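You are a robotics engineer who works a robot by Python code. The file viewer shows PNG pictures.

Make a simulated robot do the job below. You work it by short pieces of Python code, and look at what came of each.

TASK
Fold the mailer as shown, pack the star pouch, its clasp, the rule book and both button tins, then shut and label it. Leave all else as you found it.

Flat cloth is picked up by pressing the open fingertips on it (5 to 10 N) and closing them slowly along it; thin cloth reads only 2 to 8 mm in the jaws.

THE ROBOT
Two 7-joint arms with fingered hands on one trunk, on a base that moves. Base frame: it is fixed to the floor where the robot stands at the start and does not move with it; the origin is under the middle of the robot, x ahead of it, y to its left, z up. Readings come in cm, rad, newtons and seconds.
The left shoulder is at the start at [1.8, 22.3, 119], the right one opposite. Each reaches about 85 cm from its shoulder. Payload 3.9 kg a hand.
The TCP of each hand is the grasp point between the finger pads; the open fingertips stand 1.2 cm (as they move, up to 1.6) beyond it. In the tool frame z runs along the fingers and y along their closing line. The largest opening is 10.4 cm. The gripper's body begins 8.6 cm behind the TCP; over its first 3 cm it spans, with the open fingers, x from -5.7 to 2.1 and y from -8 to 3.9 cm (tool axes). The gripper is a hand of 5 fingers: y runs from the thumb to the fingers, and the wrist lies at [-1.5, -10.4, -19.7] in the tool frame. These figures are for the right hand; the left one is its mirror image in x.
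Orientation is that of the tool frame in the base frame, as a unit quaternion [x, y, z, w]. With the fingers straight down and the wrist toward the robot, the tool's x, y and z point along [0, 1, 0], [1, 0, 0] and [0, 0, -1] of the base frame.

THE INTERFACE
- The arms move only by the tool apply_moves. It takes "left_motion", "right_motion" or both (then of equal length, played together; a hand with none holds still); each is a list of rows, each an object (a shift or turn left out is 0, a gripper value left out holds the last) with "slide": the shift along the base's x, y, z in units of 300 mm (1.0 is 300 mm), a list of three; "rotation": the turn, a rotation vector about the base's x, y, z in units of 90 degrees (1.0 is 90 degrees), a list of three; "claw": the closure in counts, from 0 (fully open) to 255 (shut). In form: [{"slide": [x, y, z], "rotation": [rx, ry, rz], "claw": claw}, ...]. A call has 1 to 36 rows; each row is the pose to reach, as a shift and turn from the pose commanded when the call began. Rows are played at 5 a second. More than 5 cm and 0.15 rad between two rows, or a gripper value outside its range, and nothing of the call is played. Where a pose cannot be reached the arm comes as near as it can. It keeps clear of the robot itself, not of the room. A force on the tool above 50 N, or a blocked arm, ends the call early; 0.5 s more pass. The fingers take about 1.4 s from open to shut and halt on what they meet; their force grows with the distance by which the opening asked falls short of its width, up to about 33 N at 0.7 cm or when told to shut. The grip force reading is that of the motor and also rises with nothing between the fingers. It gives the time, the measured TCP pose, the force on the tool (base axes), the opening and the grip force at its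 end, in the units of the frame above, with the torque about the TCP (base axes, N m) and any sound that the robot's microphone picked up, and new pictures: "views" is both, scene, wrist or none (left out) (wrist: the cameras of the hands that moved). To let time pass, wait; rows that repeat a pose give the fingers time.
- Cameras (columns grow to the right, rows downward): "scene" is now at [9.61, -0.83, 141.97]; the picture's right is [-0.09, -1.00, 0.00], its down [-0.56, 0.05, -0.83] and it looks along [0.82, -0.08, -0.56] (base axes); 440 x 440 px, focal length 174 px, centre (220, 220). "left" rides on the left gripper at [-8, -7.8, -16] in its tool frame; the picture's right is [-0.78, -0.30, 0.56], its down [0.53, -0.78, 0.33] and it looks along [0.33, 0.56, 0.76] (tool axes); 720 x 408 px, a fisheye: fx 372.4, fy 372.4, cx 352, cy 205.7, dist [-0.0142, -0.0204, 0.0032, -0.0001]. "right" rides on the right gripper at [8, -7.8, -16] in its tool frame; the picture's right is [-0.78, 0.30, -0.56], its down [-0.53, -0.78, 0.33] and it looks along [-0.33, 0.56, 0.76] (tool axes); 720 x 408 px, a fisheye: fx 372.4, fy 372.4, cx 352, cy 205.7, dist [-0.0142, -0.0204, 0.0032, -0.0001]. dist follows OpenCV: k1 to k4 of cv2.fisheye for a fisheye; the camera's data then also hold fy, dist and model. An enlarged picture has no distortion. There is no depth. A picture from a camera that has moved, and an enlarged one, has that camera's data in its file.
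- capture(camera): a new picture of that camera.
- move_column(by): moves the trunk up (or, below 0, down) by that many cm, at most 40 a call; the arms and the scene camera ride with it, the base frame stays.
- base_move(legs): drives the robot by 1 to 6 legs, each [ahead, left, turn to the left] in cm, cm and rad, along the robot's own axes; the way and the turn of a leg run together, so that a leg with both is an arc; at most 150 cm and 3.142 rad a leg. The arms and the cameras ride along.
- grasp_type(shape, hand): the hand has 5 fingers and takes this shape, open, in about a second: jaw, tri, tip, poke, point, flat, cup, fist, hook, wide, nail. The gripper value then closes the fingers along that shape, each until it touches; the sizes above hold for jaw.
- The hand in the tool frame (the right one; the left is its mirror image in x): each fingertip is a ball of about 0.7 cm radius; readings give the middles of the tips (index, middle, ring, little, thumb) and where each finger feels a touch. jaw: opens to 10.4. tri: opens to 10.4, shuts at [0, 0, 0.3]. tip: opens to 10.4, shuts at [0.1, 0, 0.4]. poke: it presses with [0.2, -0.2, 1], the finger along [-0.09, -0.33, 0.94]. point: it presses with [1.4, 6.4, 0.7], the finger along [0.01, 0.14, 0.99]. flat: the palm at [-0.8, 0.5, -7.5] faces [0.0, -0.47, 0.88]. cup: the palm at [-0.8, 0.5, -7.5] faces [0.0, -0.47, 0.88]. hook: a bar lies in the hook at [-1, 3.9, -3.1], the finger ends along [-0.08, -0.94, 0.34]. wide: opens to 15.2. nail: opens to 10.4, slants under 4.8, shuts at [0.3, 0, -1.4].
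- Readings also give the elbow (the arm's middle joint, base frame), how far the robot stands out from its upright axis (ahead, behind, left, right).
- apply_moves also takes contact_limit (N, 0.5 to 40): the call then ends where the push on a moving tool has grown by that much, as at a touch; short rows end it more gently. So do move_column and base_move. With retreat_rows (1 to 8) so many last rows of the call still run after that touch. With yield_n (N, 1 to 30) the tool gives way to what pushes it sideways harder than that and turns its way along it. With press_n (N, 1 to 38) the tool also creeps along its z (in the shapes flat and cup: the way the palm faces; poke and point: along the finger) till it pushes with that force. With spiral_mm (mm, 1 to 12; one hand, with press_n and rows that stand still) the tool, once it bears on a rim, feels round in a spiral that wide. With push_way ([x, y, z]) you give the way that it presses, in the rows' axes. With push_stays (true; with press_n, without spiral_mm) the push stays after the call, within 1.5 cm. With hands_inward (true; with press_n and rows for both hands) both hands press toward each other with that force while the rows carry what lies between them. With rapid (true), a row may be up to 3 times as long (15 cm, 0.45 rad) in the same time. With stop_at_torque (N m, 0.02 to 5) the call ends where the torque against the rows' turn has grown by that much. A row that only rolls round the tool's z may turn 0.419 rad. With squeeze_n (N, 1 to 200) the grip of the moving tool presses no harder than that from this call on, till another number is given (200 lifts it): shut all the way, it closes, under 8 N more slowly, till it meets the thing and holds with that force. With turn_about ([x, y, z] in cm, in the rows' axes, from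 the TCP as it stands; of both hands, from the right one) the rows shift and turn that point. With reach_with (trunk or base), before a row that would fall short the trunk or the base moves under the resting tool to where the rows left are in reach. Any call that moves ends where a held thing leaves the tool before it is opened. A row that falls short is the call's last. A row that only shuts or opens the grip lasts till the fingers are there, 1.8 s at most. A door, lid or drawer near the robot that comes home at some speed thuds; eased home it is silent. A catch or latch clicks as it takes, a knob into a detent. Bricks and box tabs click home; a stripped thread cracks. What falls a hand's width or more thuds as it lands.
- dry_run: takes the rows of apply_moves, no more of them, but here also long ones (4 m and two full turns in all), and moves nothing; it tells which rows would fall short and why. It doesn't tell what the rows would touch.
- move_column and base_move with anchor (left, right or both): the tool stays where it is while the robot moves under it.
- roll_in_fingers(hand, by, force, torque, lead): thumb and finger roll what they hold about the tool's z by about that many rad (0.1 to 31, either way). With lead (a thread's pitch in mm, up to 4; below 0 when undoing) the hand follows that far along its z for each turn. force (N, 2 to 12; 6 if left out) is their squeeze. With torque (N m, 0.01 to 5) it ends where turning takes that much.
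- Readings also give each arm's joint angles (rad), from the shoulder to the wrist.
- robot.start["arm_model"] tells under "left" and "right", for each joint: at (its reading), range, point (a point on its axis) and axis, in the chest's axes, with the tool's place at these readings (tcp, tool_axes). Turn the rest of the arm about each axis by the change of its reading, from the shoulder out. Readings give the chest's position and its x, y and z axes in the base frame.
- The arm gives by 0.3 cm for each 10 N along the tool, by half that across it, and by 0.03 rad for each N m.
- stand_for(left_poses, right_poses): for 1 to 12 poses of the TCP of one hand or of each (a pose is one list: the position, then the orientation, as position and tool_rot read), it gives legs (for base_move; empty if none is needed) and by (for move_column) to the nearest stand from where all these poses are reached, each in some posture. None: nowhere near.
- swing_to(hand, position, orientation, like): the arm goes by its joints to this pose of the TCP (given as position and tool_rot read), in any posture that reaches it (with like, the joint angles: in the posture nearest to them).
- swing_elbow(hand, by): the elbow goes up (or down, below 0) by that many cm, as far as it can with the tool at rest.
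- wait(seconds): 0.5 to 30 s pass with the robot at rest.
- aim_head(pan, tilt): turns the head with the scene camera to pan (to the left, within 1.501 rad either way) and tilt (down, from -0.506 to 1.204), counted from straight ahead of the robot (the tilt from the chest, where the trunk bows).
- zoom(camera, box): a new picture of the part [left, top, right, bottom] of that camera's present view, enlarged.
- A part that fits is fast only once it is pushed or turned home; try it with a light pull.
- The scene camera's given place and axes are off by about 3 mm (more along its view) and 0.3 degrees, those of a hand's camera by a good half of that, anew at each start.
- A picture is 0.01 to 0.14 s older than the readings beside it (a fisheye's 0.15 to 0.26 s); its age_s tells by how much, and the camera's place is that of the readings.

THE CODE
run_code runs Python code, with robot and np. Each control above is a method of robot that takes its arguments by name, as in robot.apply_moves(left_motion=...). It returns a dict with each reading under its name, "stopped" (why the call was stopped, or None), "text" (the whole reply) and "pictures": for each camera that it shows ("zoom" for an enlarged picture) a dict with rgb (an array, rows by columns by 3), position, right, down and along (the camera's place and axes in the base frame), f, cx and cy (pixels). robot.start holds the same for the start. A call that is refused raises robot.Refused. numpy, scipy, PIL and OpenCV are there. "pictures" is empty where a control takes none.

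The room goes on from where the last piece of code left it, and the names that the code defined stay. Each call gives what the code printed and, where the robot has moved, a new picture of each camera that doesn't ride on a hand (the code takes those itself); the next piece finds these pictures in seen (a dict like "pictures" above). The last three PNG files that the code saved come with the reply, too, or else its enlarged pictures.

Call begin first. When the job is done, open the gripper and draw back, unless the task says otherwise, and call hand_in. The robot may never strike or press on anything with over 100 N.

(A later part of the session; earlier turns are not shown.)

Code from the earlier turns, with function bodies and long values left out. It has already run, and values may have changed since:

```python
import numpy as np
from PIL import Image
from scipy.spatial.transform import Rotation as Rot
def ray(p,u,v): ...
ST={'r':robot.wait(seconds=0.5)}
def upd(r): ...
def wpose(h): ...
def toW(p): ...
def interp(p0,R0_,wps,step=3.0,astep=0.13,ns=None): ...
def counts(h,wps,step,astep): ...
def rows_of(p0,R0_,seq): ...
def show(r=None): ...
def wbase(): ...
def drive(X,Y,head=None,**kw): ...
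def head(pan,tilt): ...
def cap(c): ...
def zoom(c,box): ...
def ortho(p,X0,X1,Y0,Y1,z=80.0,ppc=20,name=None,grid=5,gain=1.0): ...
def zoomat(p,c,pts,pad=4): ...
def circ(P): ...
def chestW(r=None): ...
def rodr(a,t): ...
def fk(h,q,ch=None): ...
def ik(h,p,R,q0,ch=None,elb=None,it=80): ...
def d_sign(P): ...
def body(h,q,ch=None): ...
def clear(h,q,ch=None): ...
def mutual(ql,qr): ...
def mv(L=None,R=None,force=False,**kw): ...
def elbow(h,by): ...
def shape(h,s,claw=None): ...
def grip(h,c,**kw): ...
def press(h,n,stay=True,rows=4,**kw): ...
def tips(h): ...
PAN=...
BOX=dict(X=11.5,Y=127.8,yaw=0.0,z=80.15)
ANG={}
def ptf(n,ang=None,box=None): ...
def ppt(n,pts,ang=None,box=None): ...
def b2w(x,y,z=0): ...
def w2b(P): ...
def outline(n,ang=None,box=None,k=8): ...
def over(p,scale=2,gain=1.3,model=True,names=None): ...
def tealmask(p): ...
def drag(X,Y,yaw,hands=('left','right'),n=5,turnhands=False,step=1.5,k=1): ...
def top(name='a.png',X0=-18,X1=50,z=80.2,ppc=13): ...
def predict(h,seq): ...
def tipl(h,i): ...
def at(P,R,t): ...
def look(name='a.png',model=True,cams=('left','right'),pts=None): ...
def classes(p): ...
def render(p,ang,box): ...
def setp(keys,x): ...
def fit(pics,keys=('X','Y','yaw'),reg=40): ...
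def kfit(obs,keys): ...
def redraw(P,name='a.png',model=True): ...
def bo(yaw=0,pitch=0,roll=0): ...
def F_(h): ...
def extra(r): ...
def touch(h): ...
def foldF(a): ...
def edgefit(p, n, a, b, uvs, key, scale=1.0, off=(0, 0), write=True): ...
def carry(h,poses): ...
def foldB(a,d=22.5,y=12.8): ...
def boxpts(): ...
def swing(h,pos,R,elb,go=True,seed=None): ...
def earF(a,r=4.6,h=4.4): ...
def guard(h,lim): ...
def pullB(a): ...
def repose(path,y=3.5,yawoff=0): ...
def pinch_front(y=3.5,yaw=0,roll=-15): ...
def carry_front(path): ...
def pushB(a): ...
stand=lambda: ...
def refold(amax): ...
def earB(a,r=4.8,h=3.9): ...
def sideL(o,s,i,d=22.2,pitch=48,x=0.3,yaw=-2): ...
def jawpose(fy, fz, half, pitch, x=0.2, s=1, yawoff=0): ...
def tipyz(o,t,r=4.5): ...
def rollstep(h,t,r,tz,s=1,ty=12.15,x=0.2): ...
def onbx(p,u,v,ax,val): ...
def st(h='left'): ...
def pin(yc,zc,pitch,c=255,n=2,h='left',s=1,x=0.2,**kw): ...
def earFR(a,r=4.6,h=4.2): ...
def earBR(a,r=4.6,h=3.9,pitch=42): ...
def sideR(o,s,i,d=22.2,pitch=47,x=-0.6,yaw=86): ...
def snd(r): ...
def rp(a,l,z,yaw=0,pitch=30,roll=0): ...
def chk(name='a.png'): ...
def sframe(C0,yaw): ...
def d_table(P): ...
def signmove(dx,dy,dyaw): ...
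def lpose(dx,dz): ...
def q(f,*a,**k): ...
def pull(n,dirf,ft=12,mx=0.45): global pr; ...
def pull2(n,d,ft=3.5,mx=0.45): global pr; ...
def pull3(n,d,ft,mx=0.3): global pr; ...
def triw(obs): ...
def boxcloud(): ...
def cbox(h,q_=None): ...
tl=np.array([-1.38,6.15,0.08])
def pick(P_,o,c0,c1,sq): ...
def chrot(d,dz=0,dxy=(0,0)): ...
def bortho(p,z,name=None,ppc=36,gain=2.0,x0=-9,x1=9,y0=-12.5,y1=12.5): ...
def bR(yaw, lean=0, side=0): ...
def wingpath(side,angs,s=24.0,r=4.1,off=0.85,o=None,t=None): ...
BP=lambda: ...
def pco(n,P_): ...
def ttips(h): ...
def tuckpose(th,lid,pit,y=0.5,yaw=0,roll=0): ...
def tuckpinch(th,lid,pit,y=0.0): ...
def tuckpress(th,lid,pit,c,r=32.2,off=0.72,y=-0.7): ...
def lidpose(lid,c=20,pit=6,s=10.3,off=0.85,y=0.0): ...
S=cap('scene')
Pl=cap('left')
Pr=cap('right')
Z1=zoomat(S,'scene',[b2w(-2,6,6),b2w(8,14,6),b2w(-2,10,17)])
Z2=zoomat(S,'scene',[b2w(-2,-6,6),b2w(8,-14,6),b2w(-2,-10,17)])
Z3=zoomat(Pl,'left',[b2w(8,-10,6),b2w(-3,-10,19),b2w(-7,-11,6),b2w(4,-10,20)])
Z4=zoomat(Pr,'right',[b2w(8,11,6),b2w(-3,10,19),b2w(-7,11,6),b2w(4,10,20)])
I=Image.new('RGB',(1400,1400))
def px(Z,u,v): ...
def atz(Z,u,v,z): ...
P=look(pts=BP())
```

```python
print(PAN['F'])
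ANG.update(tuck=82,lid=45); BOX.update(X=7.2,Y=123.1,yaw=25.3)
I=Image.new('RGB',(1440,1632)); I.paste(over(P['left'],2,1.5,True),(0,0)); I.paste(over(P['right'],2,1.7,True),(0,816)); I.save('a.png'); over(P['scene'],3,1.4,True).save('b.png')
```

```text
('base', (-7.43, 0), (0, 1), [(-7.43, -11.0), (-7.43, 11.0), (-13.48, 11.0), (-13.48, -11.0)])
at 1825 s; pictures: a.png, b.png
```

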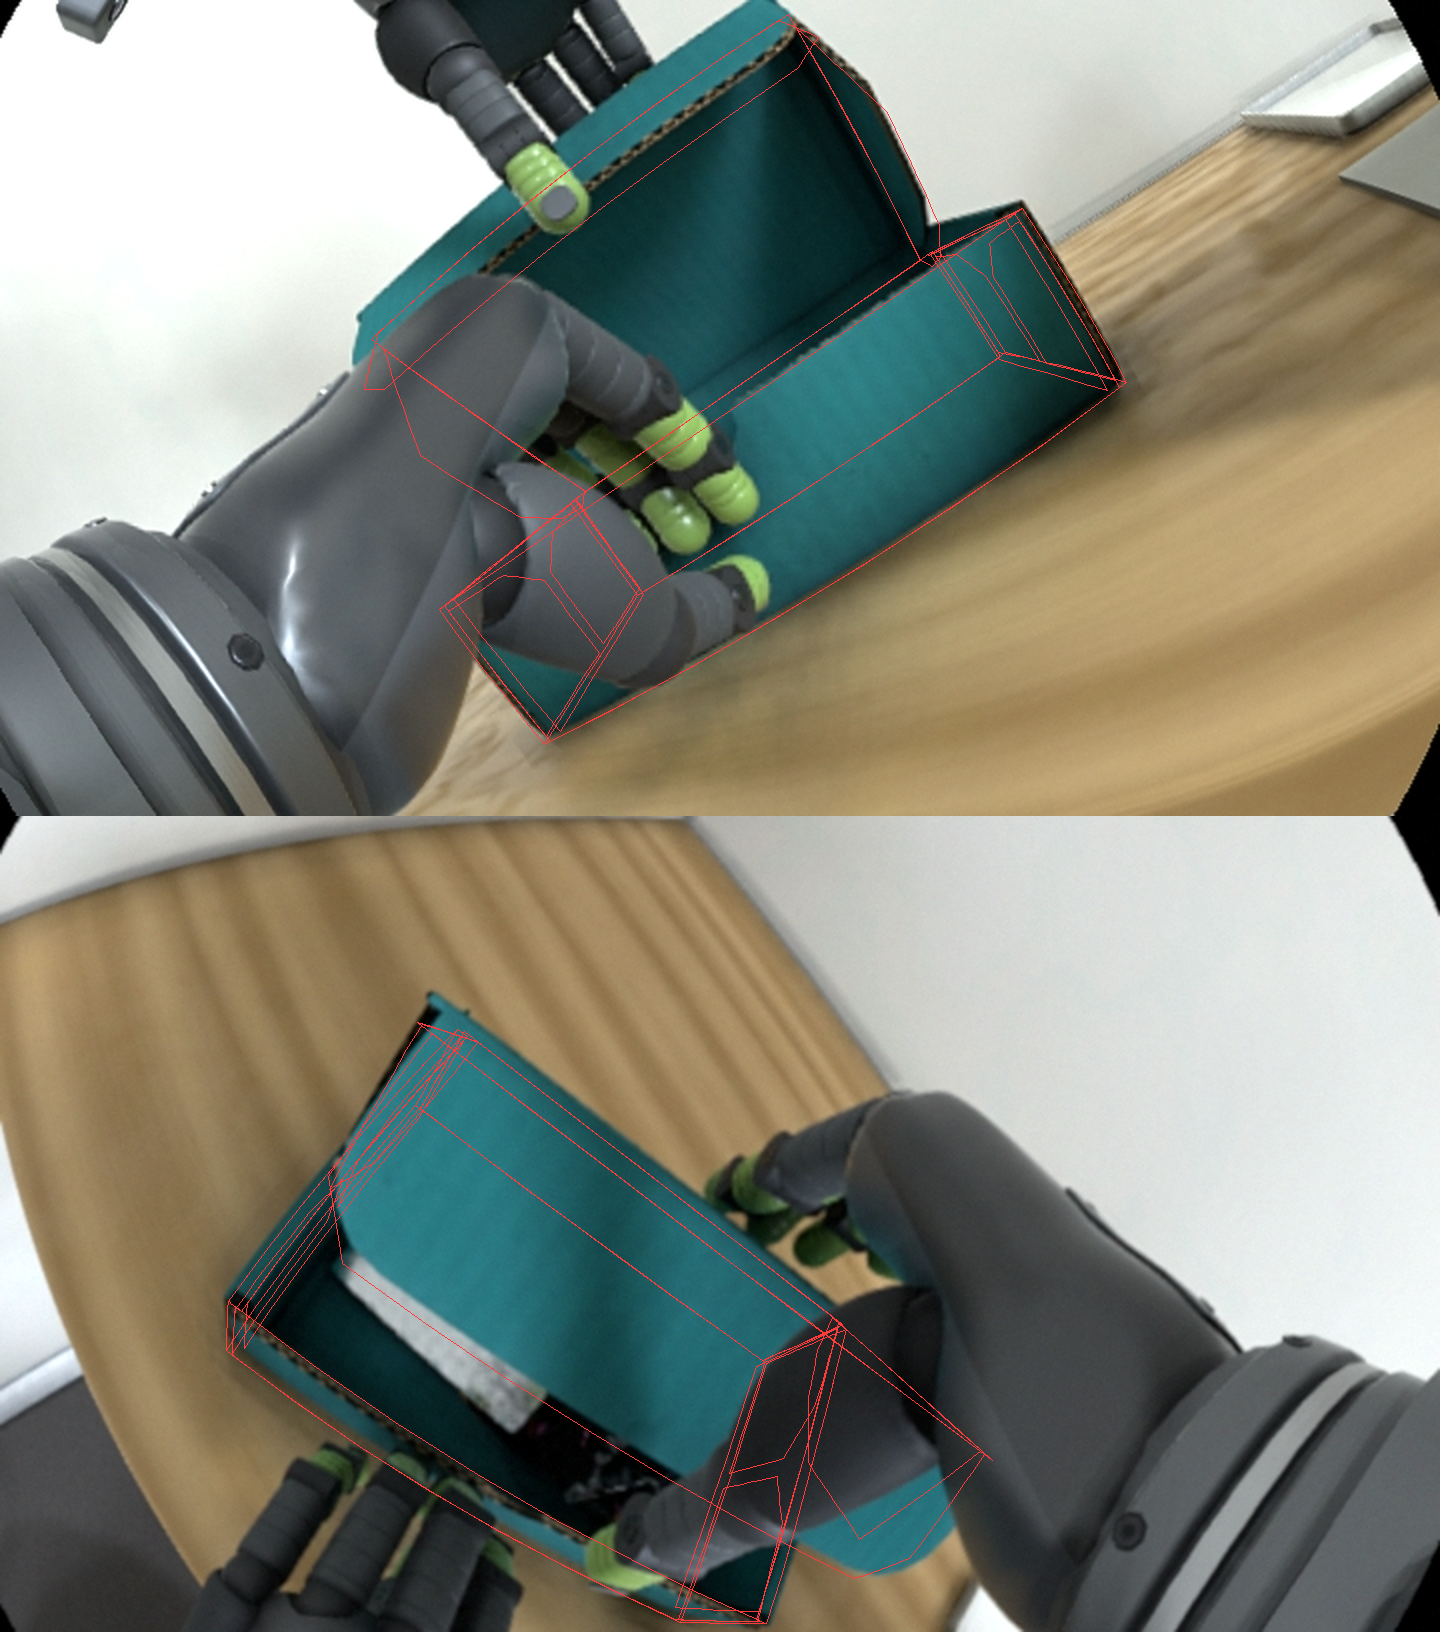

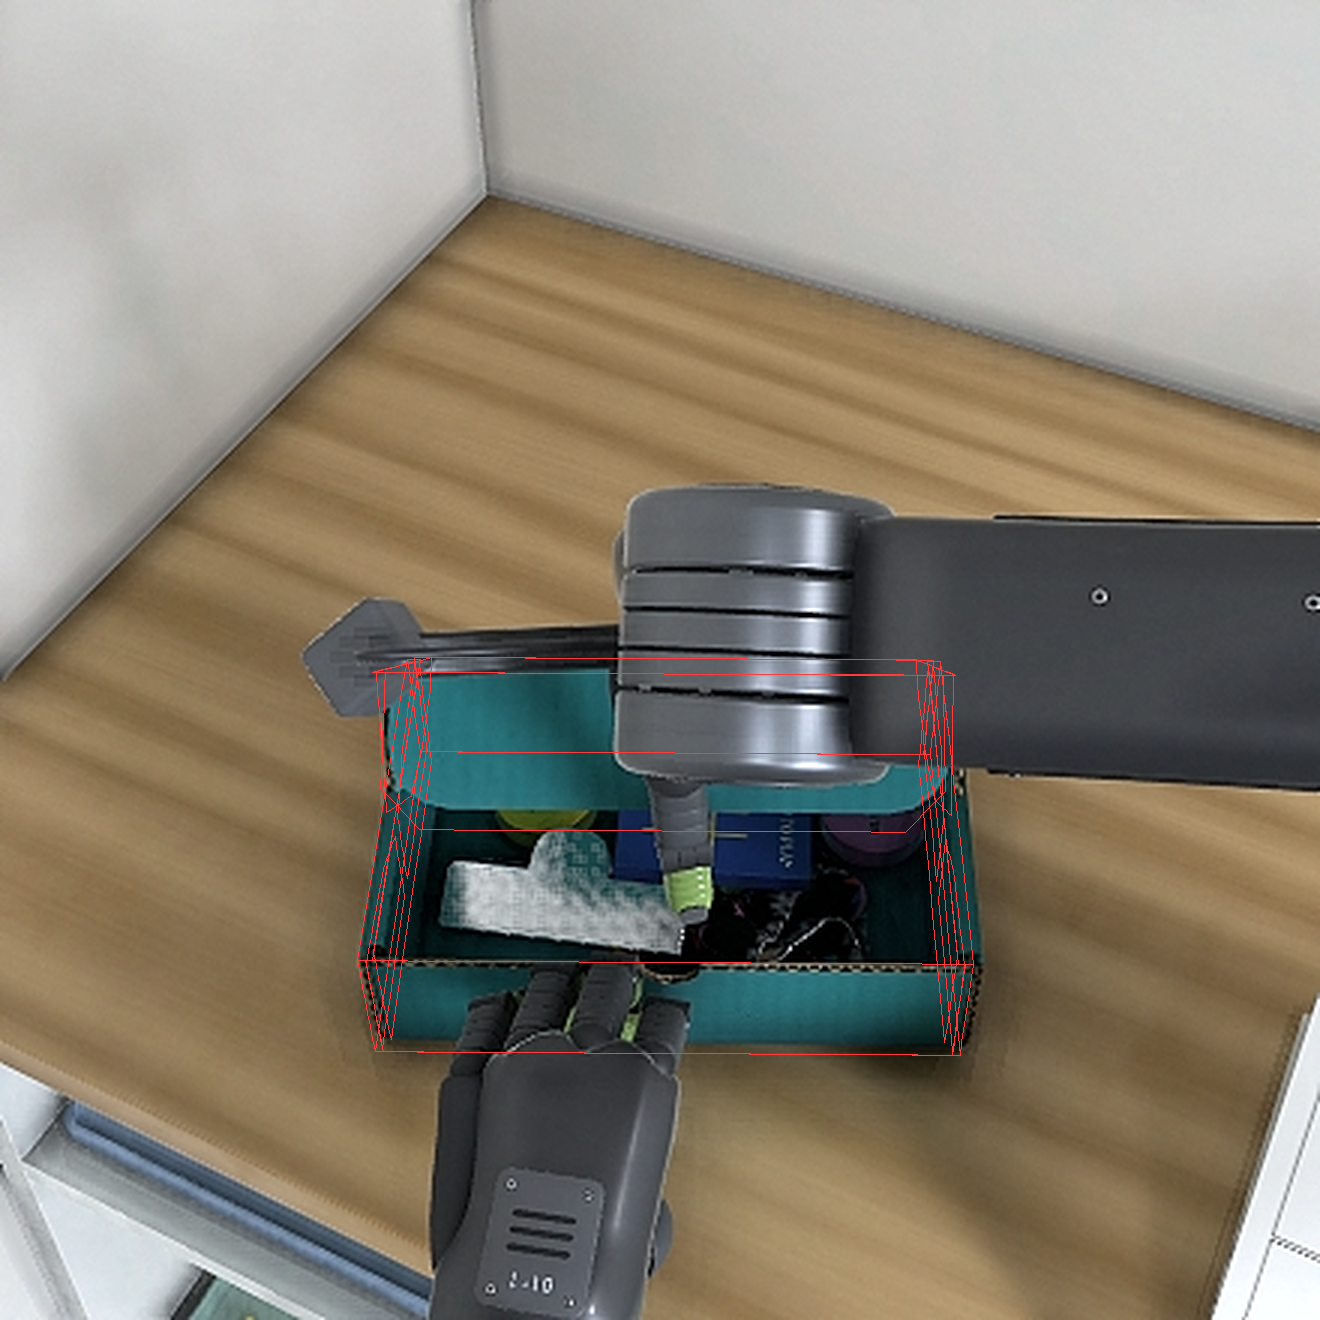

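```python
ANG.update(lid=42.5,tuck=82); BOX['Y']-=0.1
print([np.round(pco('lid',t),2).tolist() for t in tips('right')[:3]])
def two(lid,tuck,s=10.3,r=3.7,y=0.0,of=0.62,ot=0.8):
    A=dict(ANG,lid=lid,tuck=tuck); f=ppt('lid',[13.53+s,y,-of],A); t=ppt('tuck',[27.98+0.15+r,y,-ot],A)
    d=w2b(f)-w2b(t); L_=np.hypot(d[0],d[2]); pit=np.degrees(np.arctan2(d[2],d[0])); c=(5.93-L_/2)/0.0203
    R_=bo(2,pit,0); return ((f+t)/2-R_.apply([0,0,0.3]),R_,int(round(c))),pit
for a,b_ in ((46,82),(55,92),(62,105),(67,112),(72,112)): w,pit=two(a,b_); print(a,b_,np.round(w2b(w[0]),1),round(pit),w[2])
upd(robot.apply_moves(right_motion=[{}],squeeze_n=12))
w,pit=two(46,80); mv(R=[w],step=0.4,quiet=True); print(touch('right'),F_('right'),F_('left'),ST['r']['right_gripper_force'])
p,R=wpose('left'); bx=Rot.from_euler('z',BOX['yaw'],degrees=True)
mv(L=[(p+bx.apply([-3,0,0.5]),R),(b2w(-14,12,9),bo(-40,35,0)),(b2w(-1,19,6.5),bo(-75,20,0))],step=1.5,quiet=True); show()
ANG.update(lid=46)
upd(robot.wait(seconds=0.5)); P=look(pts=BP())
```

```text
[[23.64, 0.72, -0.63], [23.63, -1.0, -0.69], [23.8, -2.73, -1.06]]
46 82 [-2.9  0.  14.4] -6 120
55 92 [-3.8 -0.  12.5] 8 130
62 105 [-4.2 -0.  10.8] 21 144
67 112 [-4.3 -0.   9.7] 29 153
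72 112 [-4.6 -0.   8.6] 34 153
['right_touch: [[0.54, 4.7, 0.65], [-1.09, 4.81, 0.75], [-2.72, 4.43, 0.36], -, [-0.11, -3.26, -0.03]]'] [2.5 0.2 4.1] [-1.6 -0.5 -0.4] 8.9
pred left (-2.2, 'fore-lwall') err 0.0 elb [-32. 141. 120.] [ 1.39  0.43 -2.55  0.66  0.53  1.05  1.02]
Traceback (most recent call last):
  File "code281", line 11, in <module>
    mv(L=[(p+bx.apply([-3,0,0.5]),R),(b2w(-14,12,9),bo(-40,35,0)),(b2w(-1,19,6.5),bo(-75,20,0))],step=1.5,quiet=True); show()
    ~~^^^^^^^^^^^^^^^^^^^^^^^^^^^^^^^^^^^^^^^^^^^^^^^^^^^^^^^^^^^^^^^^^^^^^^^^^^^^^^^^^^^^^^^^^^^^^^^^^^^^^^^^^^^^^^^
  File "code22", line 40, in mv
    if not ok and not force and not kw.get('dry'): raise RuntimeError('clearance')
                                                   ^^^^^^^^^^^^^^^^^^^^^^^^^^^^^^^
RuntimeError: clearance
at 1828 s; pictures: scene
```

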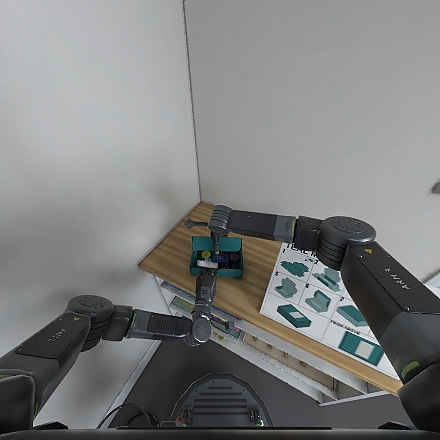

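```python
p,R=wpose('left')
mv(L=[(p+bx.apply([-3,0,0.5]),R),(b2w(-14,10,8),bo(-30,38,0)),(b2w(-11,15,7),bo(-40,25,0))],step=1.5,quiet=True); show()
ANG.update(lid=46)
upd(robot.wait(seconds=0.5)); P=look(pts=BP()); print(ttips('right').tolist(),touch('right'))
```

```text
pred left (1.6, 'upper-lwall') err 0.0 elb [-46. 148. 121.] [ 1.3   0.93 -2.11  1.76  2.17  0.33 -0.81]
  near: left (1.3, 'upper-lwall')
L [ -9.24 132.05  87.03] ypr [-15.  25.  -0.] F [-0.8 -0.4  0.2] gap 0.83 g 0.1 elb [-46. 149. 120.]
R [  4.98 122.06  95.1 ] ypr [27. -6. -0.] F [ 2.4 -0.2  6.1] gap 7.05 g 11.9 elb [ -3.  87. 121.]
[[0.52, 5.02, 0.42], [-1.09, 5.04, 0.39], [-2.76, 4.61, -0.04], [-4.15, 4.51, -1.33], [0.03, -3.33, 0.28]] ['right_touch: [[0.66, 4.71, 0.61], [-1.18, 4.63, 0.72], [-2.68, 4.15, 0.32], -, [-0.09, -2.94, 0.17]]']
at 1832 s; pictures: scene, a.png
```

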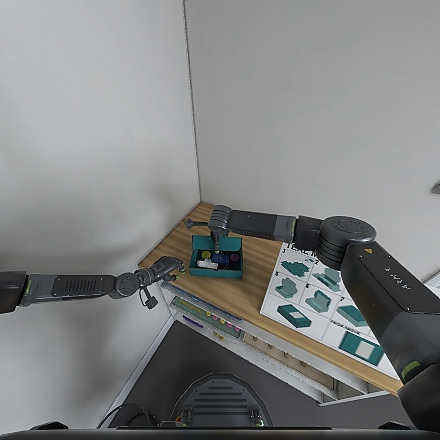

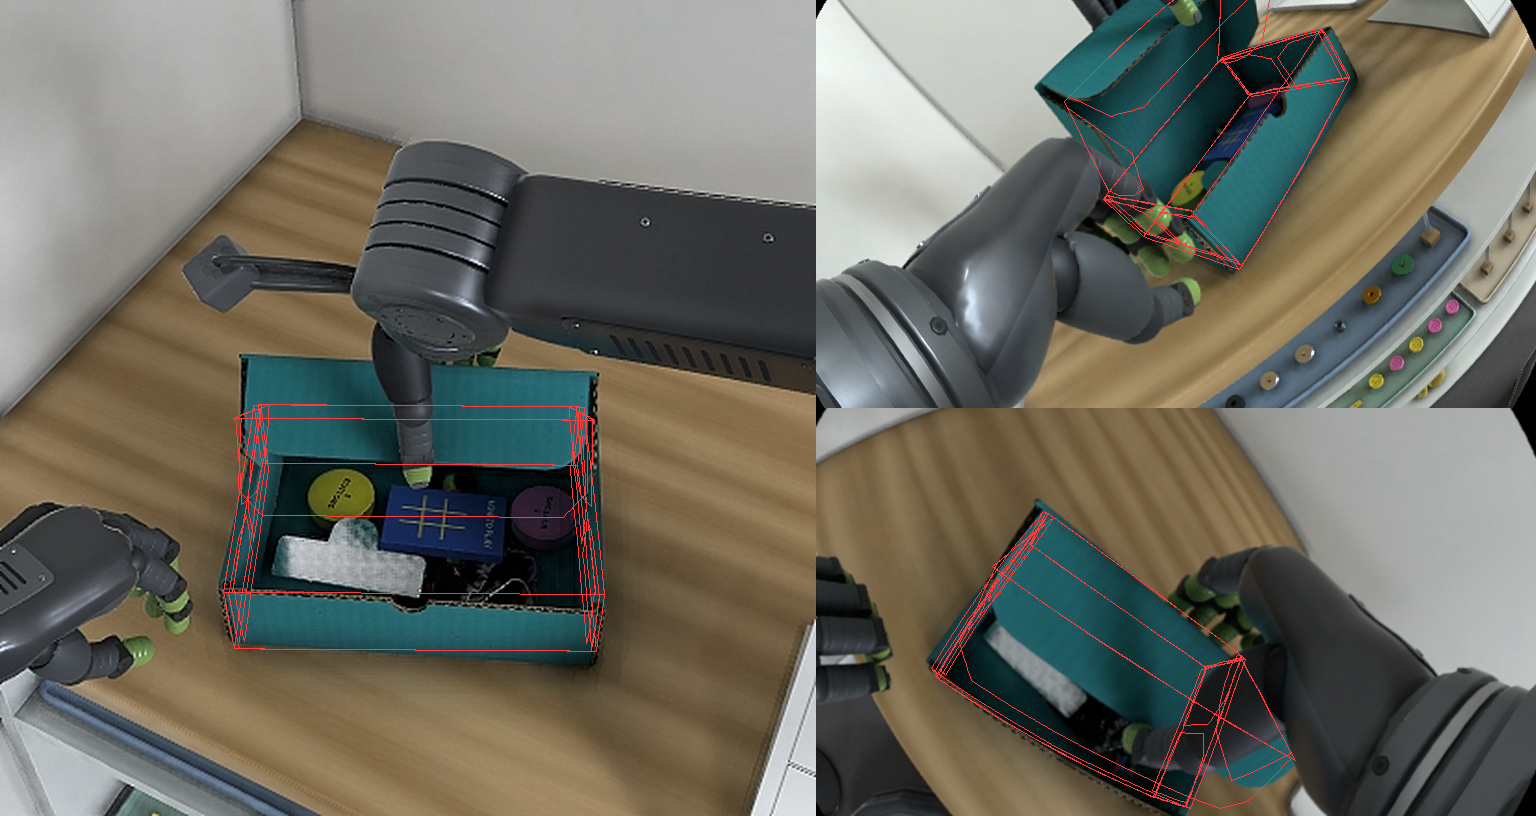

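```python
elbow('left',-18)
grip('right',20); print(ttips('right').tolist(),touch('right'),F_('right'))
ANG.update(lid=32,tuck=84); BOX.update(X=6.8,Y=123.0,yaw=23)
upd(robot.wait(seconds=0.5)); P=look(pts=BP()); fit([P['scene'],P['left'],P['right']],('X','Y','yaw','lid','tuck','B')); redraw(P)
print([np.round(pco('lid',t),2).tolist() for t in tips('right')[:3]])
```

```text
L [ -9.27 132.01  86.98] ypr [-15.  25.  -0.] F [-0.1  0.6  0. ] gap 0.83 g 0.2 elb [-51. 147. 115.]
R [  4.67 121.92  94.73] ypr [27. -7.  0.] F [0.7 0.2 2.1] gap 6.0 g 5.0 elb [ -3.  87. 121.]
  > left hand out of reach, approached as far as the arm can: row 1
(2.3, 'upper-lwall') [0.901, 1.005, -1.573, 1.772, 2.82, 0.166, -1.667]
right gap 9.73 g 0.1
[[0.62, 5.97, 0.13], [-1.08, 5.92, 0.42], [-2.77, 5.52, -0.03], [-4.34, 5.37, -1.81], [0.01, -5.6, 0.26]] [] [0.1 0.7 0.6]
fit {'X': 6.4, 'Y': 122.6, 'yaw': 22.4, 'lid': 29.9, 'tuck': 83.6, 'B': 89.1} 1106
[[21.8, 0.95, -0.28], [21.58, -0.64, -0.44], [22.11, -2.37, -0.5]]
at 1836 s; pictures: scene, a.png
```

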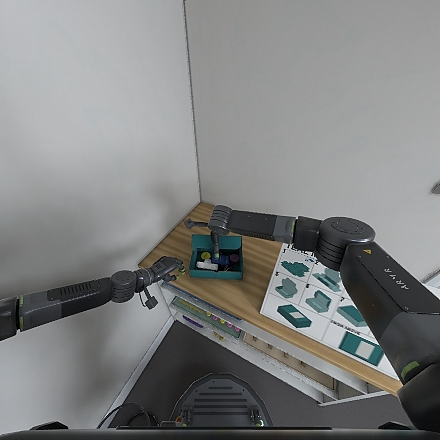

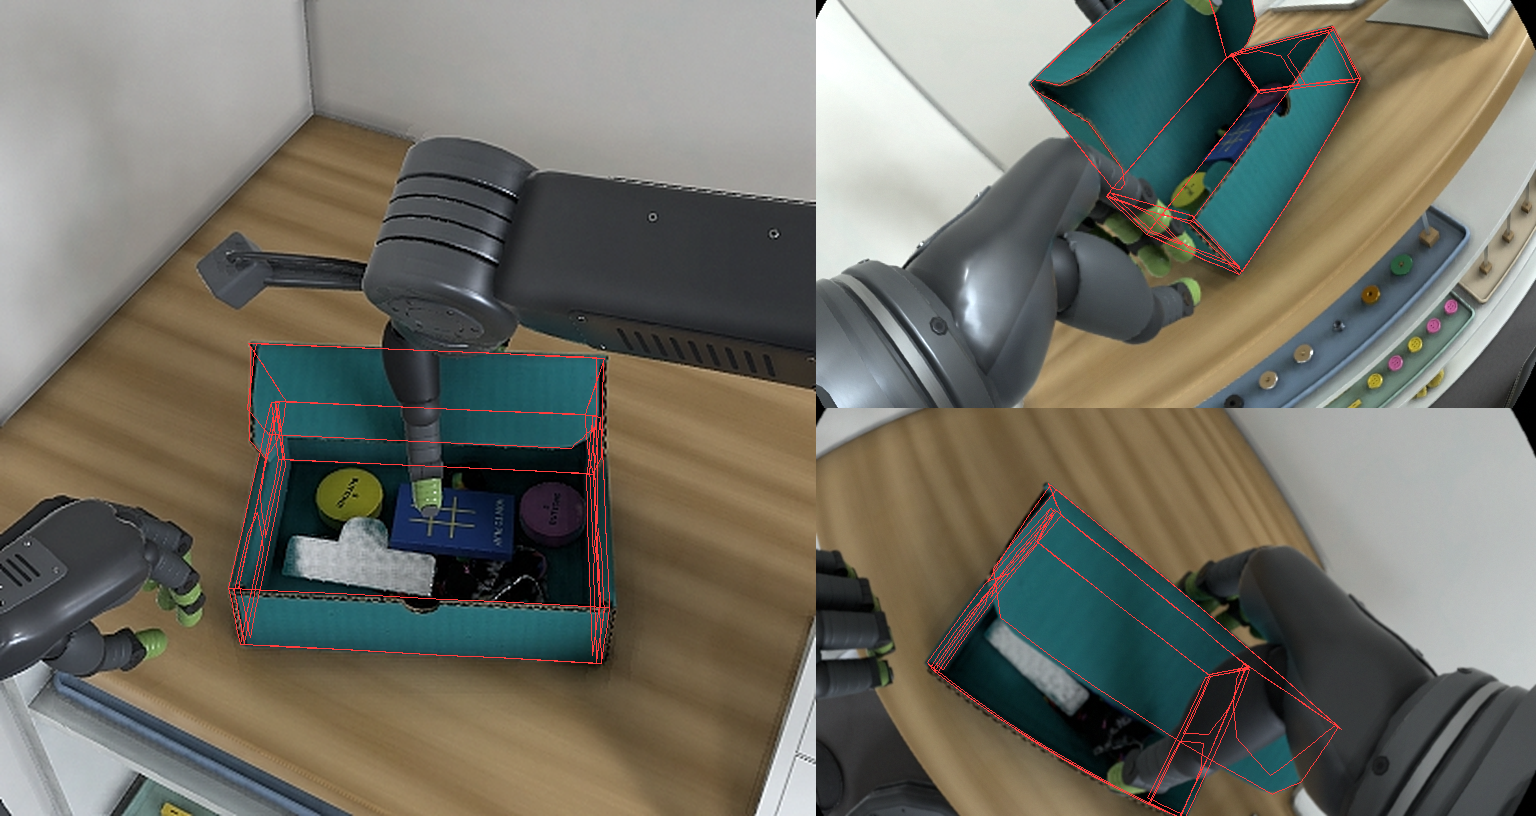

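```python
mv(L=[(b2w(-16,10,8),bo(-22,35,0))],step=1.5,quiet=True); print(clear('left',ST['r']['left_joint angles']))
mv(R=[lidpose(30,pit=4,s=10.6,off=0.75,y=0.3)],step=0.5,quiet=True); print(touch('right'),F_('right'))
for a,s_ in ((38,10.4),(46,10.2),(54,10.0)):
    mv(R=[lidpose(a,pit=5,s=s_,off=0.65,y=0.3)],step=0.5,contact_limit=6,quiet=True); print(a,touch('right'),F_('right'))
ANG['lid']=53
upd(robot.wait(seconds=0.5)); P=look(pts=BP()); fit([P['scene'],P['left'],P['right']],('X','Y','yaw','lid')); redraw(P)
print([np.round(pco('lid',t),2).tolist() for t in tips('right')[:3]])
```

```text
(5.2, 'upper-lwall')
[] [-0.3 -0.1 -0.6]
38 ['right_touch: [[0.59, 5.04, 0.56], [-1.12, 4.95, 0.71], -, -, -]'] [0.2 0.3 0.6]
46 ['right_touch: [[0.57, 5.15, 0.62], [-1.13, 4.95, 0.7], -, -, -]'] [ 1.2 -0.1  1.8]
54 ['right_touch: [[0.63, 4.89, 0.75], [-0.99, 4.99, 0.93], -, -, -]'] [ 1.3 -0.4  1.2]
fit {'X': 5.4, 'Y': 122.3, 'yaw': 23.2, 'lid': 50.8} 835
[[22.94, 0.83, -0.14], [22.75, -0.77, -0.66], [22.96, -2.49, -0.97]]
at 1843 s; pictures: scene, a.png
```

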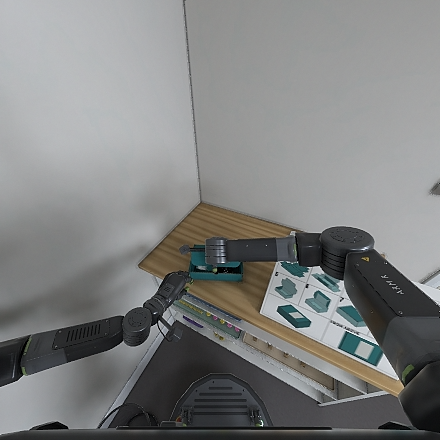

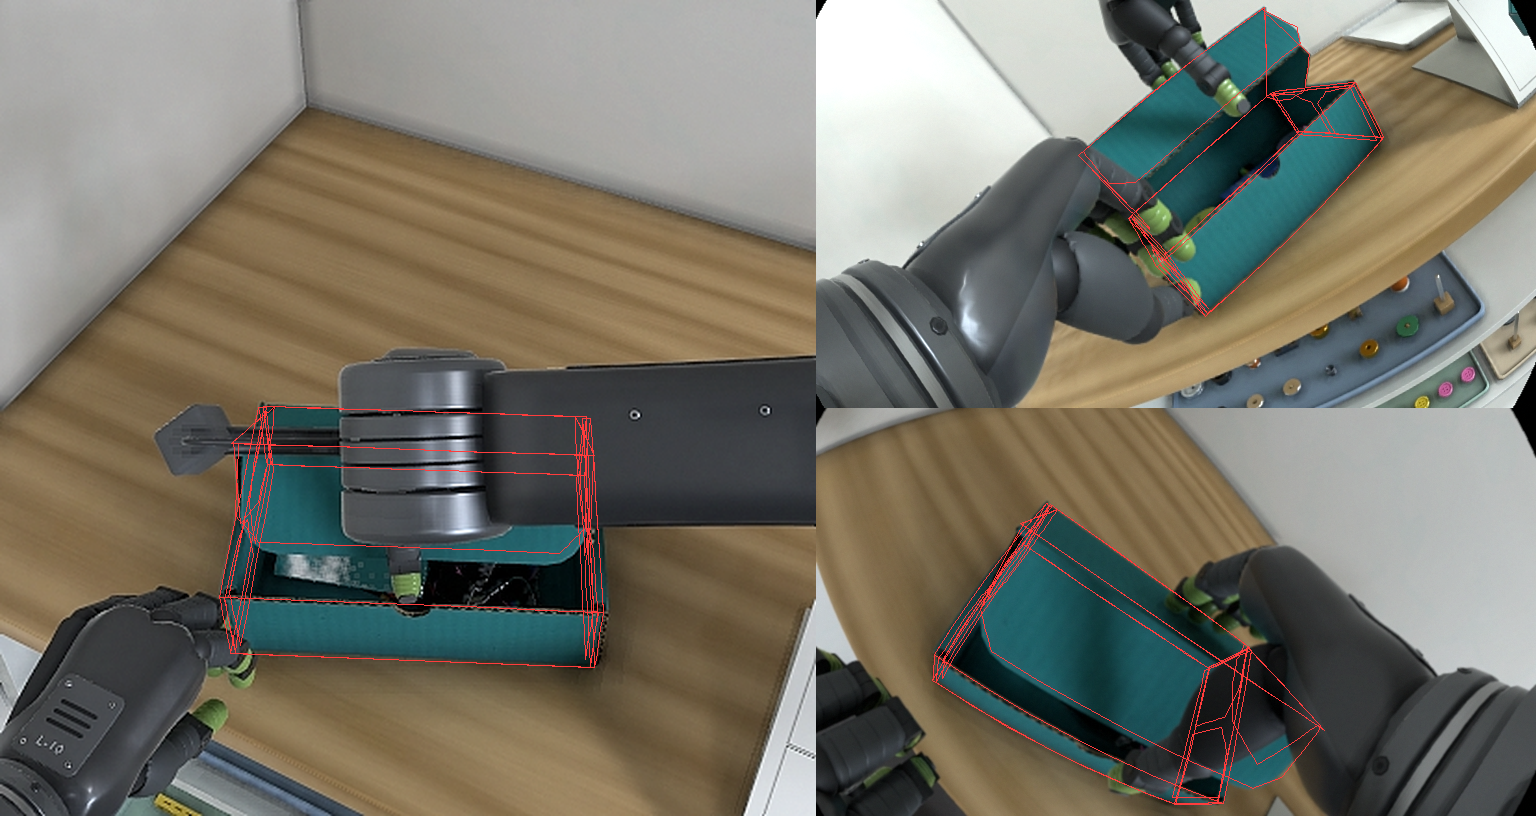

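```python
mv(R=[lidpose(56,pit=7,s=9.4,off=0.62,y=0.2),lidpose(61,pit=8,s=9.4,off=0.62,y=0.2)],step=0.5,contact_limit=6,quiet=True); print(touch('right'),F_('right'))
ANG['lid']=60
r=upd(robot.apply_moves(right_motion=[{'claw':80}]*2,squeeze_n=5)); print(ttips('right').tolist(),touch('right'),F_('right'),r['right_gripper_force'])
r=upd(robot.apply_moves(right_motion=[{'claw':130}]*3)); print(ttips('right').tolist(),touch('right'),F_('right'),r['right_gripper_force'])
upd(robot.wait(seconds=0.5)); P=look(pts=BP()); fit([P['scene'],P['left'],P['right']],('X','Y','yaw','lid','tuck')); redraw(P)
print([np.round(pco('lid',t),2).tolist() for t in tips('right')[:3]],np.round(pco('tuck',tips('right')[4]),2),np.round(w2b(ppt('tuck',[33.38,0])),2))
```

```text
['right_touch: [[0.58, 5.09, 0.89], [-1.06, 5.07, 0.86], -, -, -]'] [ 0.8 -0.2  2.6]
[[0.49, 4.72, 0.58], [-1.07, 5.1, 0.37], [-2.8, 4.69, -0.0], [-4.26, 4.44, -1.42], [0.17, -4.2, 0.35]] ['right_touch: [[0.6, 4.36, 1.1], -, -, -, -]'] [1.9 0.2 0.9] 5.1
[[0.49, 4.72, 0.58], [-1.09, 4.99, 0.36], [-2.8, 4.69, -0.0], [-4.2, 4.69, -1.47], [-0.03, -4.26, 0.44]] ['right_touch: [[0.55, 4.31, 1.2], -, -, -, -]'] [1.3 0.3 0.6] 4.8
fit {'X': 4.6, 'Y': 122.0, 'yaw': 23.2, 'lid': 61.8, 'tuck': 81.2} 582
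[[22.76, 0.76, -0.54], [22.66, -0.82, -0.89], [23.09, -2.53, -1.02]] [32.96  0.07 -1.3 ] [-8.42  0.    8.86]
at 1857 s; pictures: scene, a.png
```

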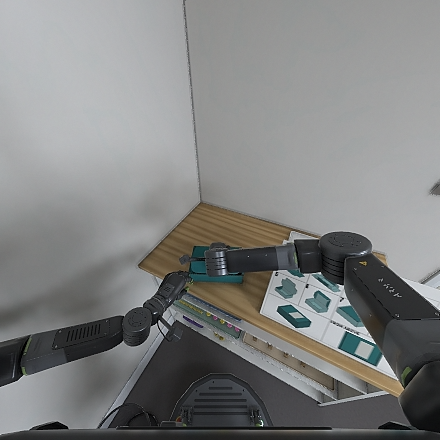

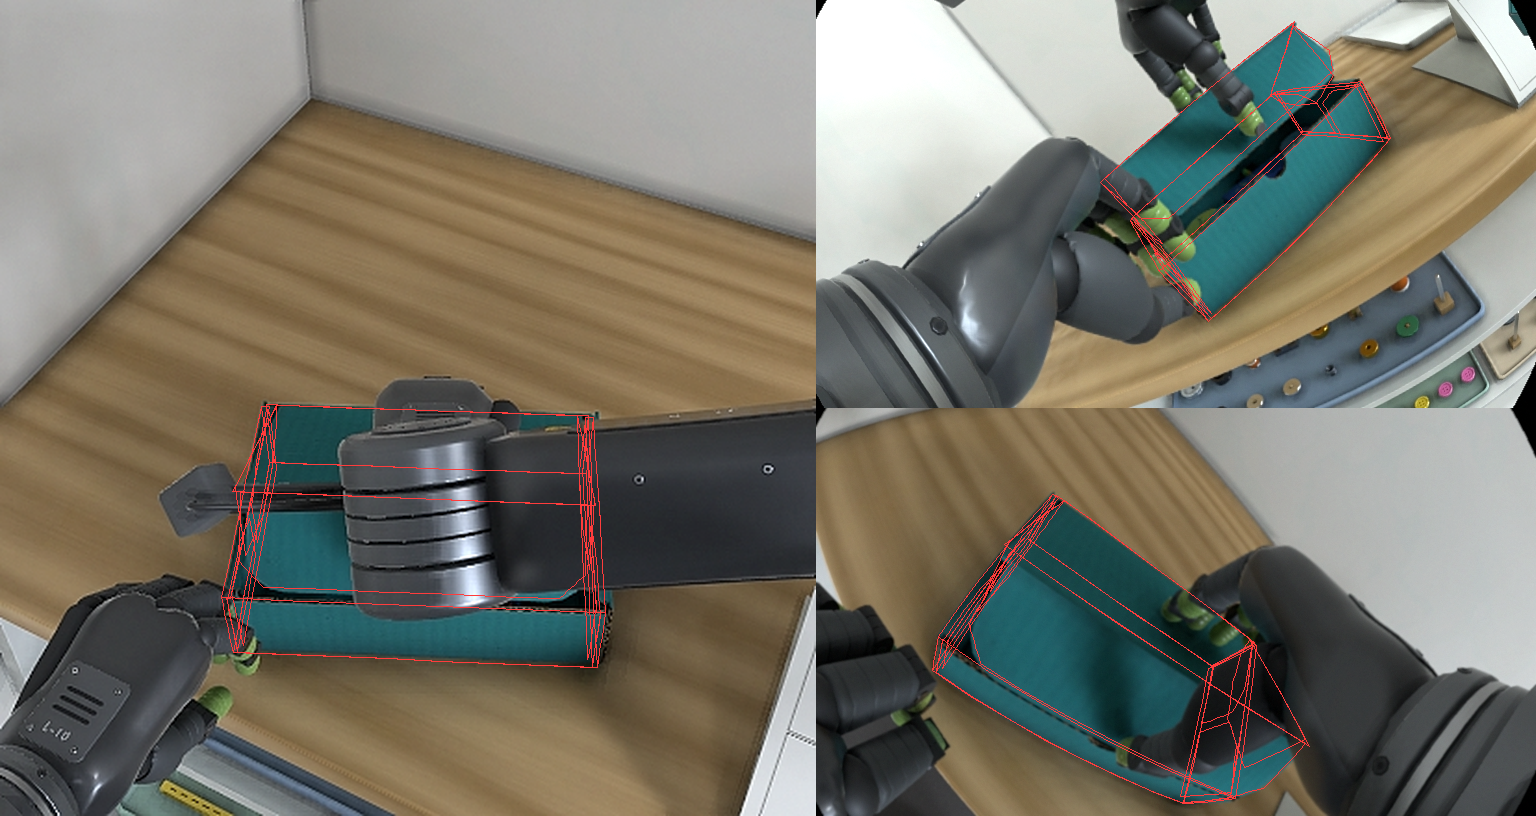

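```python
ANG.update(lid=61.5)
def rep():
    T=tips('right'); print(ttips('right')[[0,1,4],1].tolist(),'box',[np.round(w2b(t)[[0,2]],2).tolist() for t in T[[0,1,4]]],touch('right'),F_('right'),ST['r']['right_gripper_force'])
upd(robot.apply_moves(right_motion=[{'claw':70}],squeeze_n=18)); rep()
for tk in (76,88):
    w,pit=two(61.5,tk,s=9.2,r=3.8,y=0.1,of=0.6); print(round(pit,1),w[2])
    mv(R=[w,w],step=0.3,astep=1.5,quiet=True); upd(robot.wait(seconds=0.5)); rep()
P=look(pts=BP()); fit([P['scene'],P['left'],P['right']],('X','Y','yaw','lid','tuck')); redraw(P)
print([np.round(pco('lid',t),2).tolist() for t in tips('right')[:3]],np.round(pco('tuck',tips('right')[4]),2),np.round(w2b(ppt('tuck',[33.38,0])),2))
```

```text
[4.72, 4.99, -4.26] box [[-0.29, 11.06], [-0.02, 11.32], [-9.19, 9.99]] ['right_touch: [[0.47, 4.28, 1.12], -, -, -, -]'] [1.  0.5 0.8] 4.3
1.9 91
[4.61, 4.99, -4.26] box [[0.38, 10.79], [0.81, 10.97], [-8.46, 10.55]] ['right_touch: [[0.48, 4.33, 1.09], -, -, -, -]'] [-0.3  0.3  1.9] 5.2
6.7 103
  > stopped in row 3 (right hand): the held thing left the tool; the commanded pose is now the measured one
[4.49, 4.99, -4.26] box [[0.31, 10.82], [0.81, 11.25], [-8.4, 10.18]] ['right_touch: [[0.66, 4.11, 1.19], -, -, -, [-0.01, -3.73, 0.88]]'] [-0.1  0.4  0.8] 4.6
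fit {'X': 4.7, 'Y': 122.0, 'yaw': 23.8, 'lid': 60.2, 'tuck': 82.7} 644
[[22.16, 0.87, -0.36], [21.96, -0.82, -0.98], [22.4, -2.54, -1.11]] [32.76  0.09 -0.76] [-8.22 -0.    9.22]
at 1868 s; pictures: scene, a.png
```

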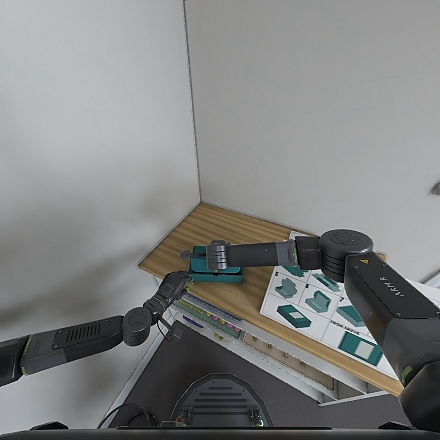

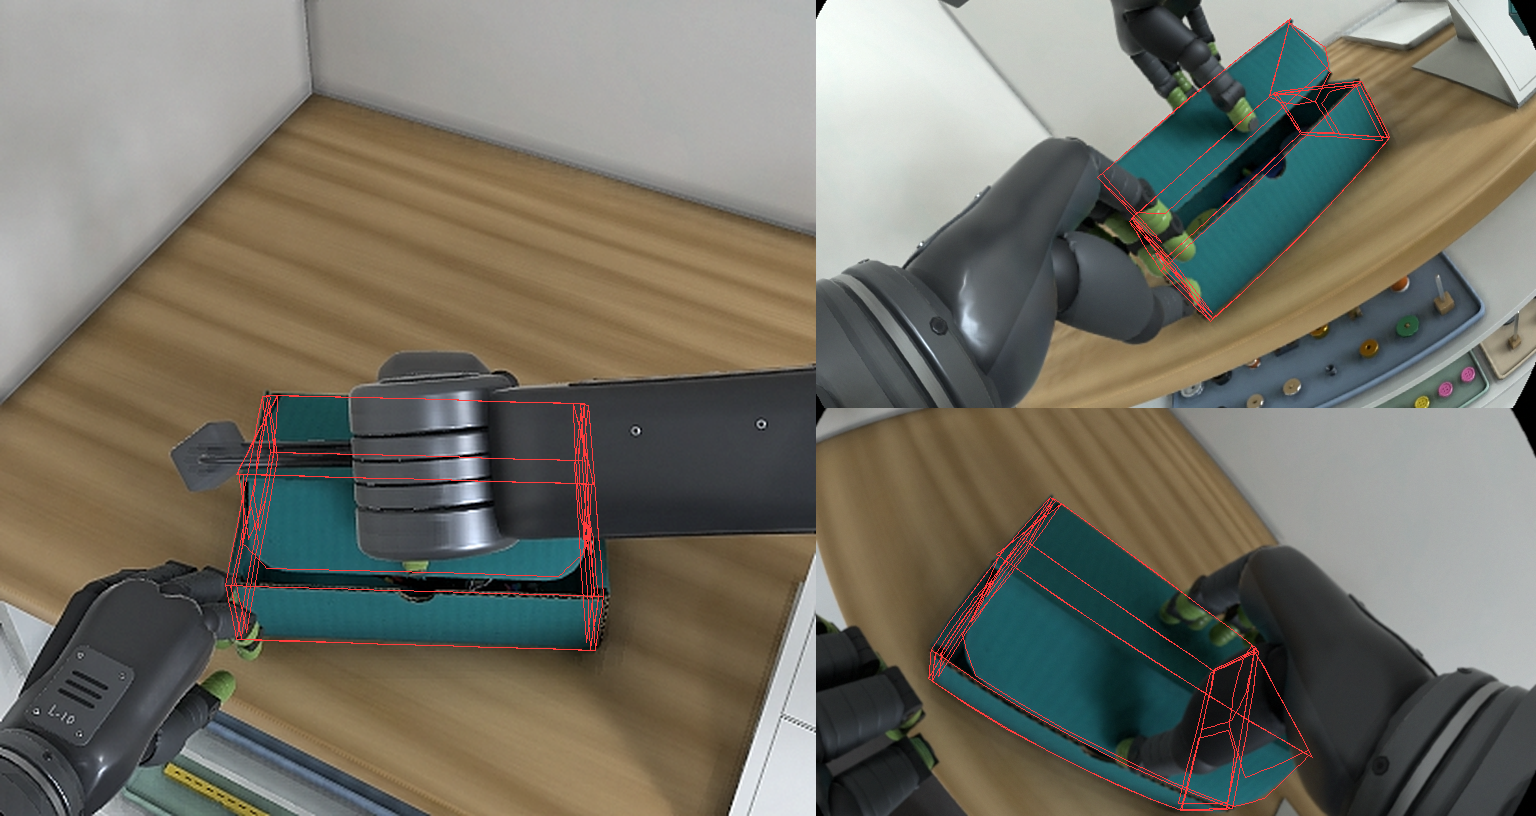

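```python
def lidpose2(lid,yaw=25,pit=4,s=9.0,off=0.6,y=0.3,c=20):
    p_,R_=at(ppt('lid',[13.53+s,y,-off],dict(ANG,lid=lid)),bo(yaw,pit,0),np.array([0.6,5.93-0.0203*c,0.35])); return (p_,R_,c)
w=lidpose2(60.5,yaw=2,s=8.8,y=0.6); mv(R=[w],step=0.3,quiet=True); rep()
w=lidpose2(60.5,yaw=26,s=8.8,y=0.4); mv(R=[w],dry=True); mv(R=[w],step=0.6,astep=2.5,quiet=True); rep()
mv(L=[(b2w(-21,7,8),bo(-15,45,0))],step=1.5,quiet=True)
shape('left','point')
def tuckfinger(lid,tuck,r=4.0,y=0.3,off=0.85,pit=52,yaw=-10):
    return at(ppt('tuck',[28.1+r,y,-off],dict(ANG,lid=lid,tuck=tuck)),bo(yaw,pit,0),tl)
w=tuckfinger(60.5,82,off=2.3); mv(L=[w],dry=True); mv(L=[w],step=1.2,quiet=True)
upd(robot.wait(seconds=0.5)); P=look(pts=BP()); fit([P['scene'],P['left'],P['right']],('X','Y','yaw','lid','tuck')); redraw(P); rep(); show()
```

```text
[5.25, 5.59, -5.58] box [[0.17, 11.19], [0.57, 11.22], [-10.6, 10.42]] ['right_touch: [[0.62, 5.04, 0.95], -, -, -, -]'] [ 0.9 -0.3  0.8] 0.1
pred right (8.2, 'fore-sign') err 0.0 elb [ -2.  80. 121.] [ 1.36  0.42 -1.84  1.66  0.62 -0.87  1.25]
mutual (9.6, 'Lhand-Rcam')
every row is in reach
right fingertips at the last pose, as now bent (base frame): [[116.5, 37.6, 91.0], [116.1, 35.9, 91.1], [115.5, 34.3, 91.5], [114.7, 33.1, 93.2], [106.1, 40.8, 90.4]]
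[5.54, 5.59, -5.58] box [[0.14, 10.88], [0.93, 10.97], [-9.59, 10.27]] ['right_touch: [[0.73, 5.32, 0.83], -, -, -, -]'] [-0.8 -0.1  1. ] 0.0
pred left (8.8, 'hand-table') err 0.0 elb [-50. 135. 100.] [ 0.35  0.54 -1.37  1.76  1.91  1.06 -1.29]
mutual (7.8, 'Lhand-Rcam')
every row is in reach
left fingertips at the last pose, as now bent (base frame): [[109.9, 44.1, 92.1], [107.1, 52.7, 89.7], [108.2, 53.8, 89.5], [108.9, 54.8, 89.9], [107.0, 46.3, 91.4]]
fit {'X': 4.4, 'Y': 121.8, 'yaw': 23.8, 'lid': 57.6, 'tuck': 82.3} 1518
[5.92, 5.59, -5.58] box [[0.81, 11.06], [1.28, 10.91], [-9.24, 10.23]] ['right_touch: [[0.84, 5.6, 0.64], -, -, -, -]'] [0.2 0.3 0.5] 0.0
L [ -8.02 118.6   86.9 ] ypr [13. 52.  0.] F [-0.8 -0.5 -0.5] gap 0.0 g 0.0 elb [-50. 135. 100.]
R [  1.51 117.78  91.03] ypr [50.  4.  0.] F [0.2 0.3 0.5] gap 9.66 g 0.0 elb [ -2.  79. 120.]
at 1877 s; pictures: scene, a.png
```

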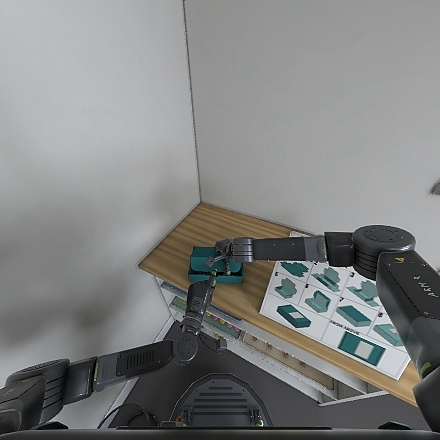

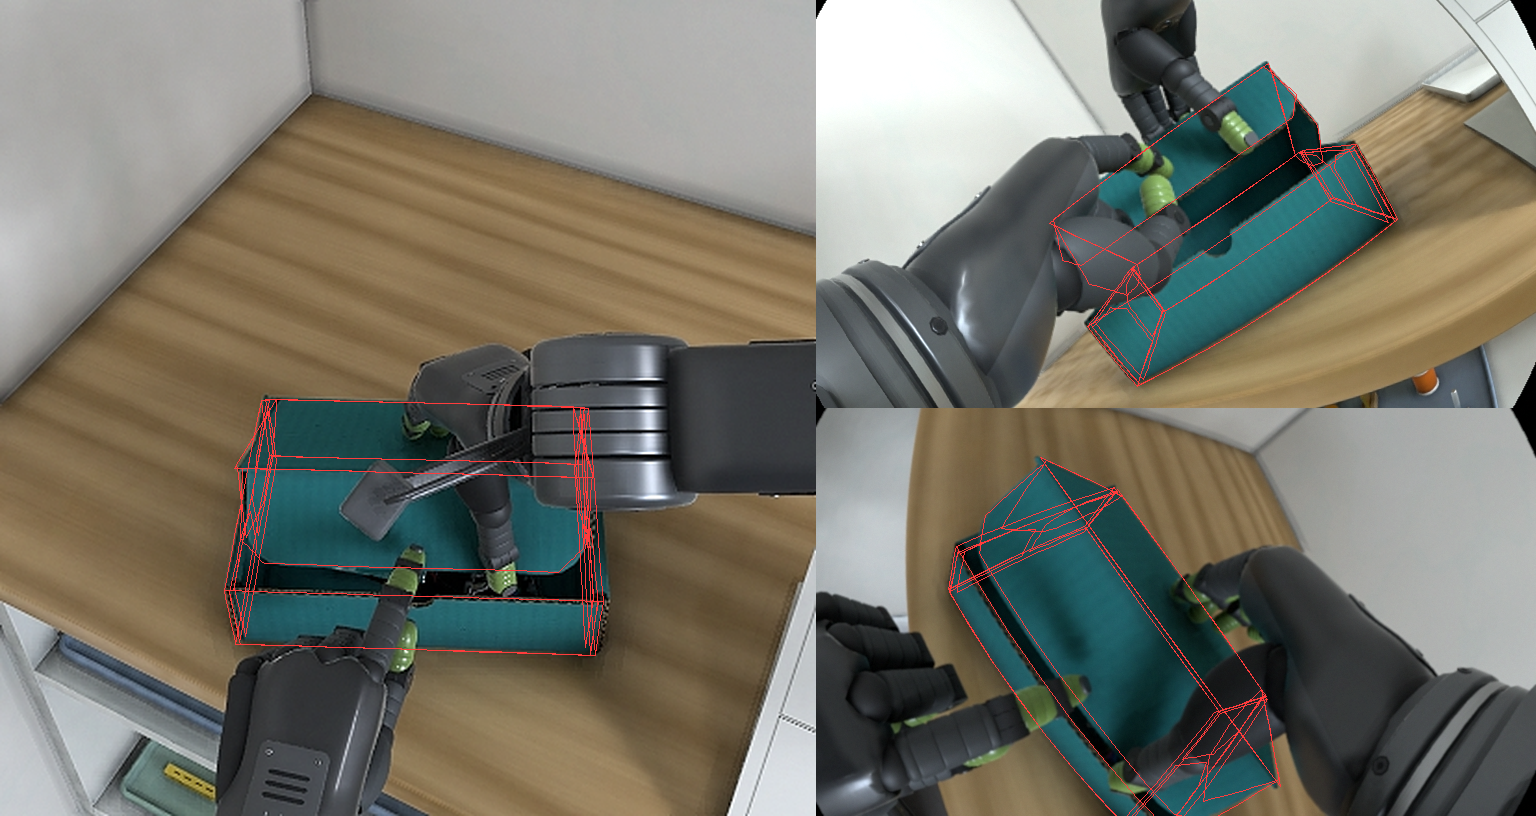

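```python
def both(lid,tk,**k):
    wl=tuckfinger(lid,tk,**k); wr=lidpose2(lid,yaw=26,s=8.6,y=0.4,off=0.55,c=10)
    return wl,wr
wl,wr=both(64,82,off=1.6,r=3.7); mv(L=[wl],R=[wr],step=0.4,quiet=True); rep()
for tk in (90,100,110):
    wl,wr=both(64,tk,r=3.7); mv(L=[wl],step=0.3,contact_limit=7,quiet=True); print(tk,touch('left'),F_('left'),F_('right'))
ANG.update(lid=64,tuck=105)
upd(robot.wait(seconds=0.5)); P=look(pts=BP()); fit([P['scene'],P['left'],P['right']],('X','Y','yaw','lid','tuck')); redraw(P); rep(); print(np.round(w2b(ppt('tuck',[33.38,0])),2),np.round(pco('tuck',tips('left')[0]),2))
```

```text
[6.03, 5.74, -5.84] box [[0.45, 10.69], [0.88, 10.55], [-10.01, 9.89]] ['right_touch: [[0.73, 5.78, 0.64], [-1.01, 5.35, 0.91], -, -, -]'] [0.4 0.9 1.5] 0.1
90 ['left_touch: [[-1.13, 7.01, 0.46], -, -, -, -]'] [-0.7 -1.1  1.3] [0.2 1.4 1.2]
100 ['left_touch: [[-0.98, 6.82, 0.44], -, -, -, -]'] [-0.9 -1.2  0.3] [0.8 0.9 0.2]
110 ['left_touch: [[-1.02, 6.89, 0.53], -, -, -, -]'] [-2.3 -0.5  0.5] [ 0.8 -0.3  0.3]
fit {'X': 5.5, 'Y': 122.1, 'yaw': 23.3, 'lid': 64.7, 'tuck': 95.4} 1147
[5.85, 5.76, -5.84] box [[-0.95, 10.78], [-0.2, 10.61], [-11.12, 9.88]] ['right_touch: [[0.69, 5.7, 0.79], -, -, -, -]'] [0.7 0.7 1.4] 0.1
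[-7.35  0.    7.44] [32.12  0.32 -1.02]
at 1882 s; pictures: scene, a.png
```

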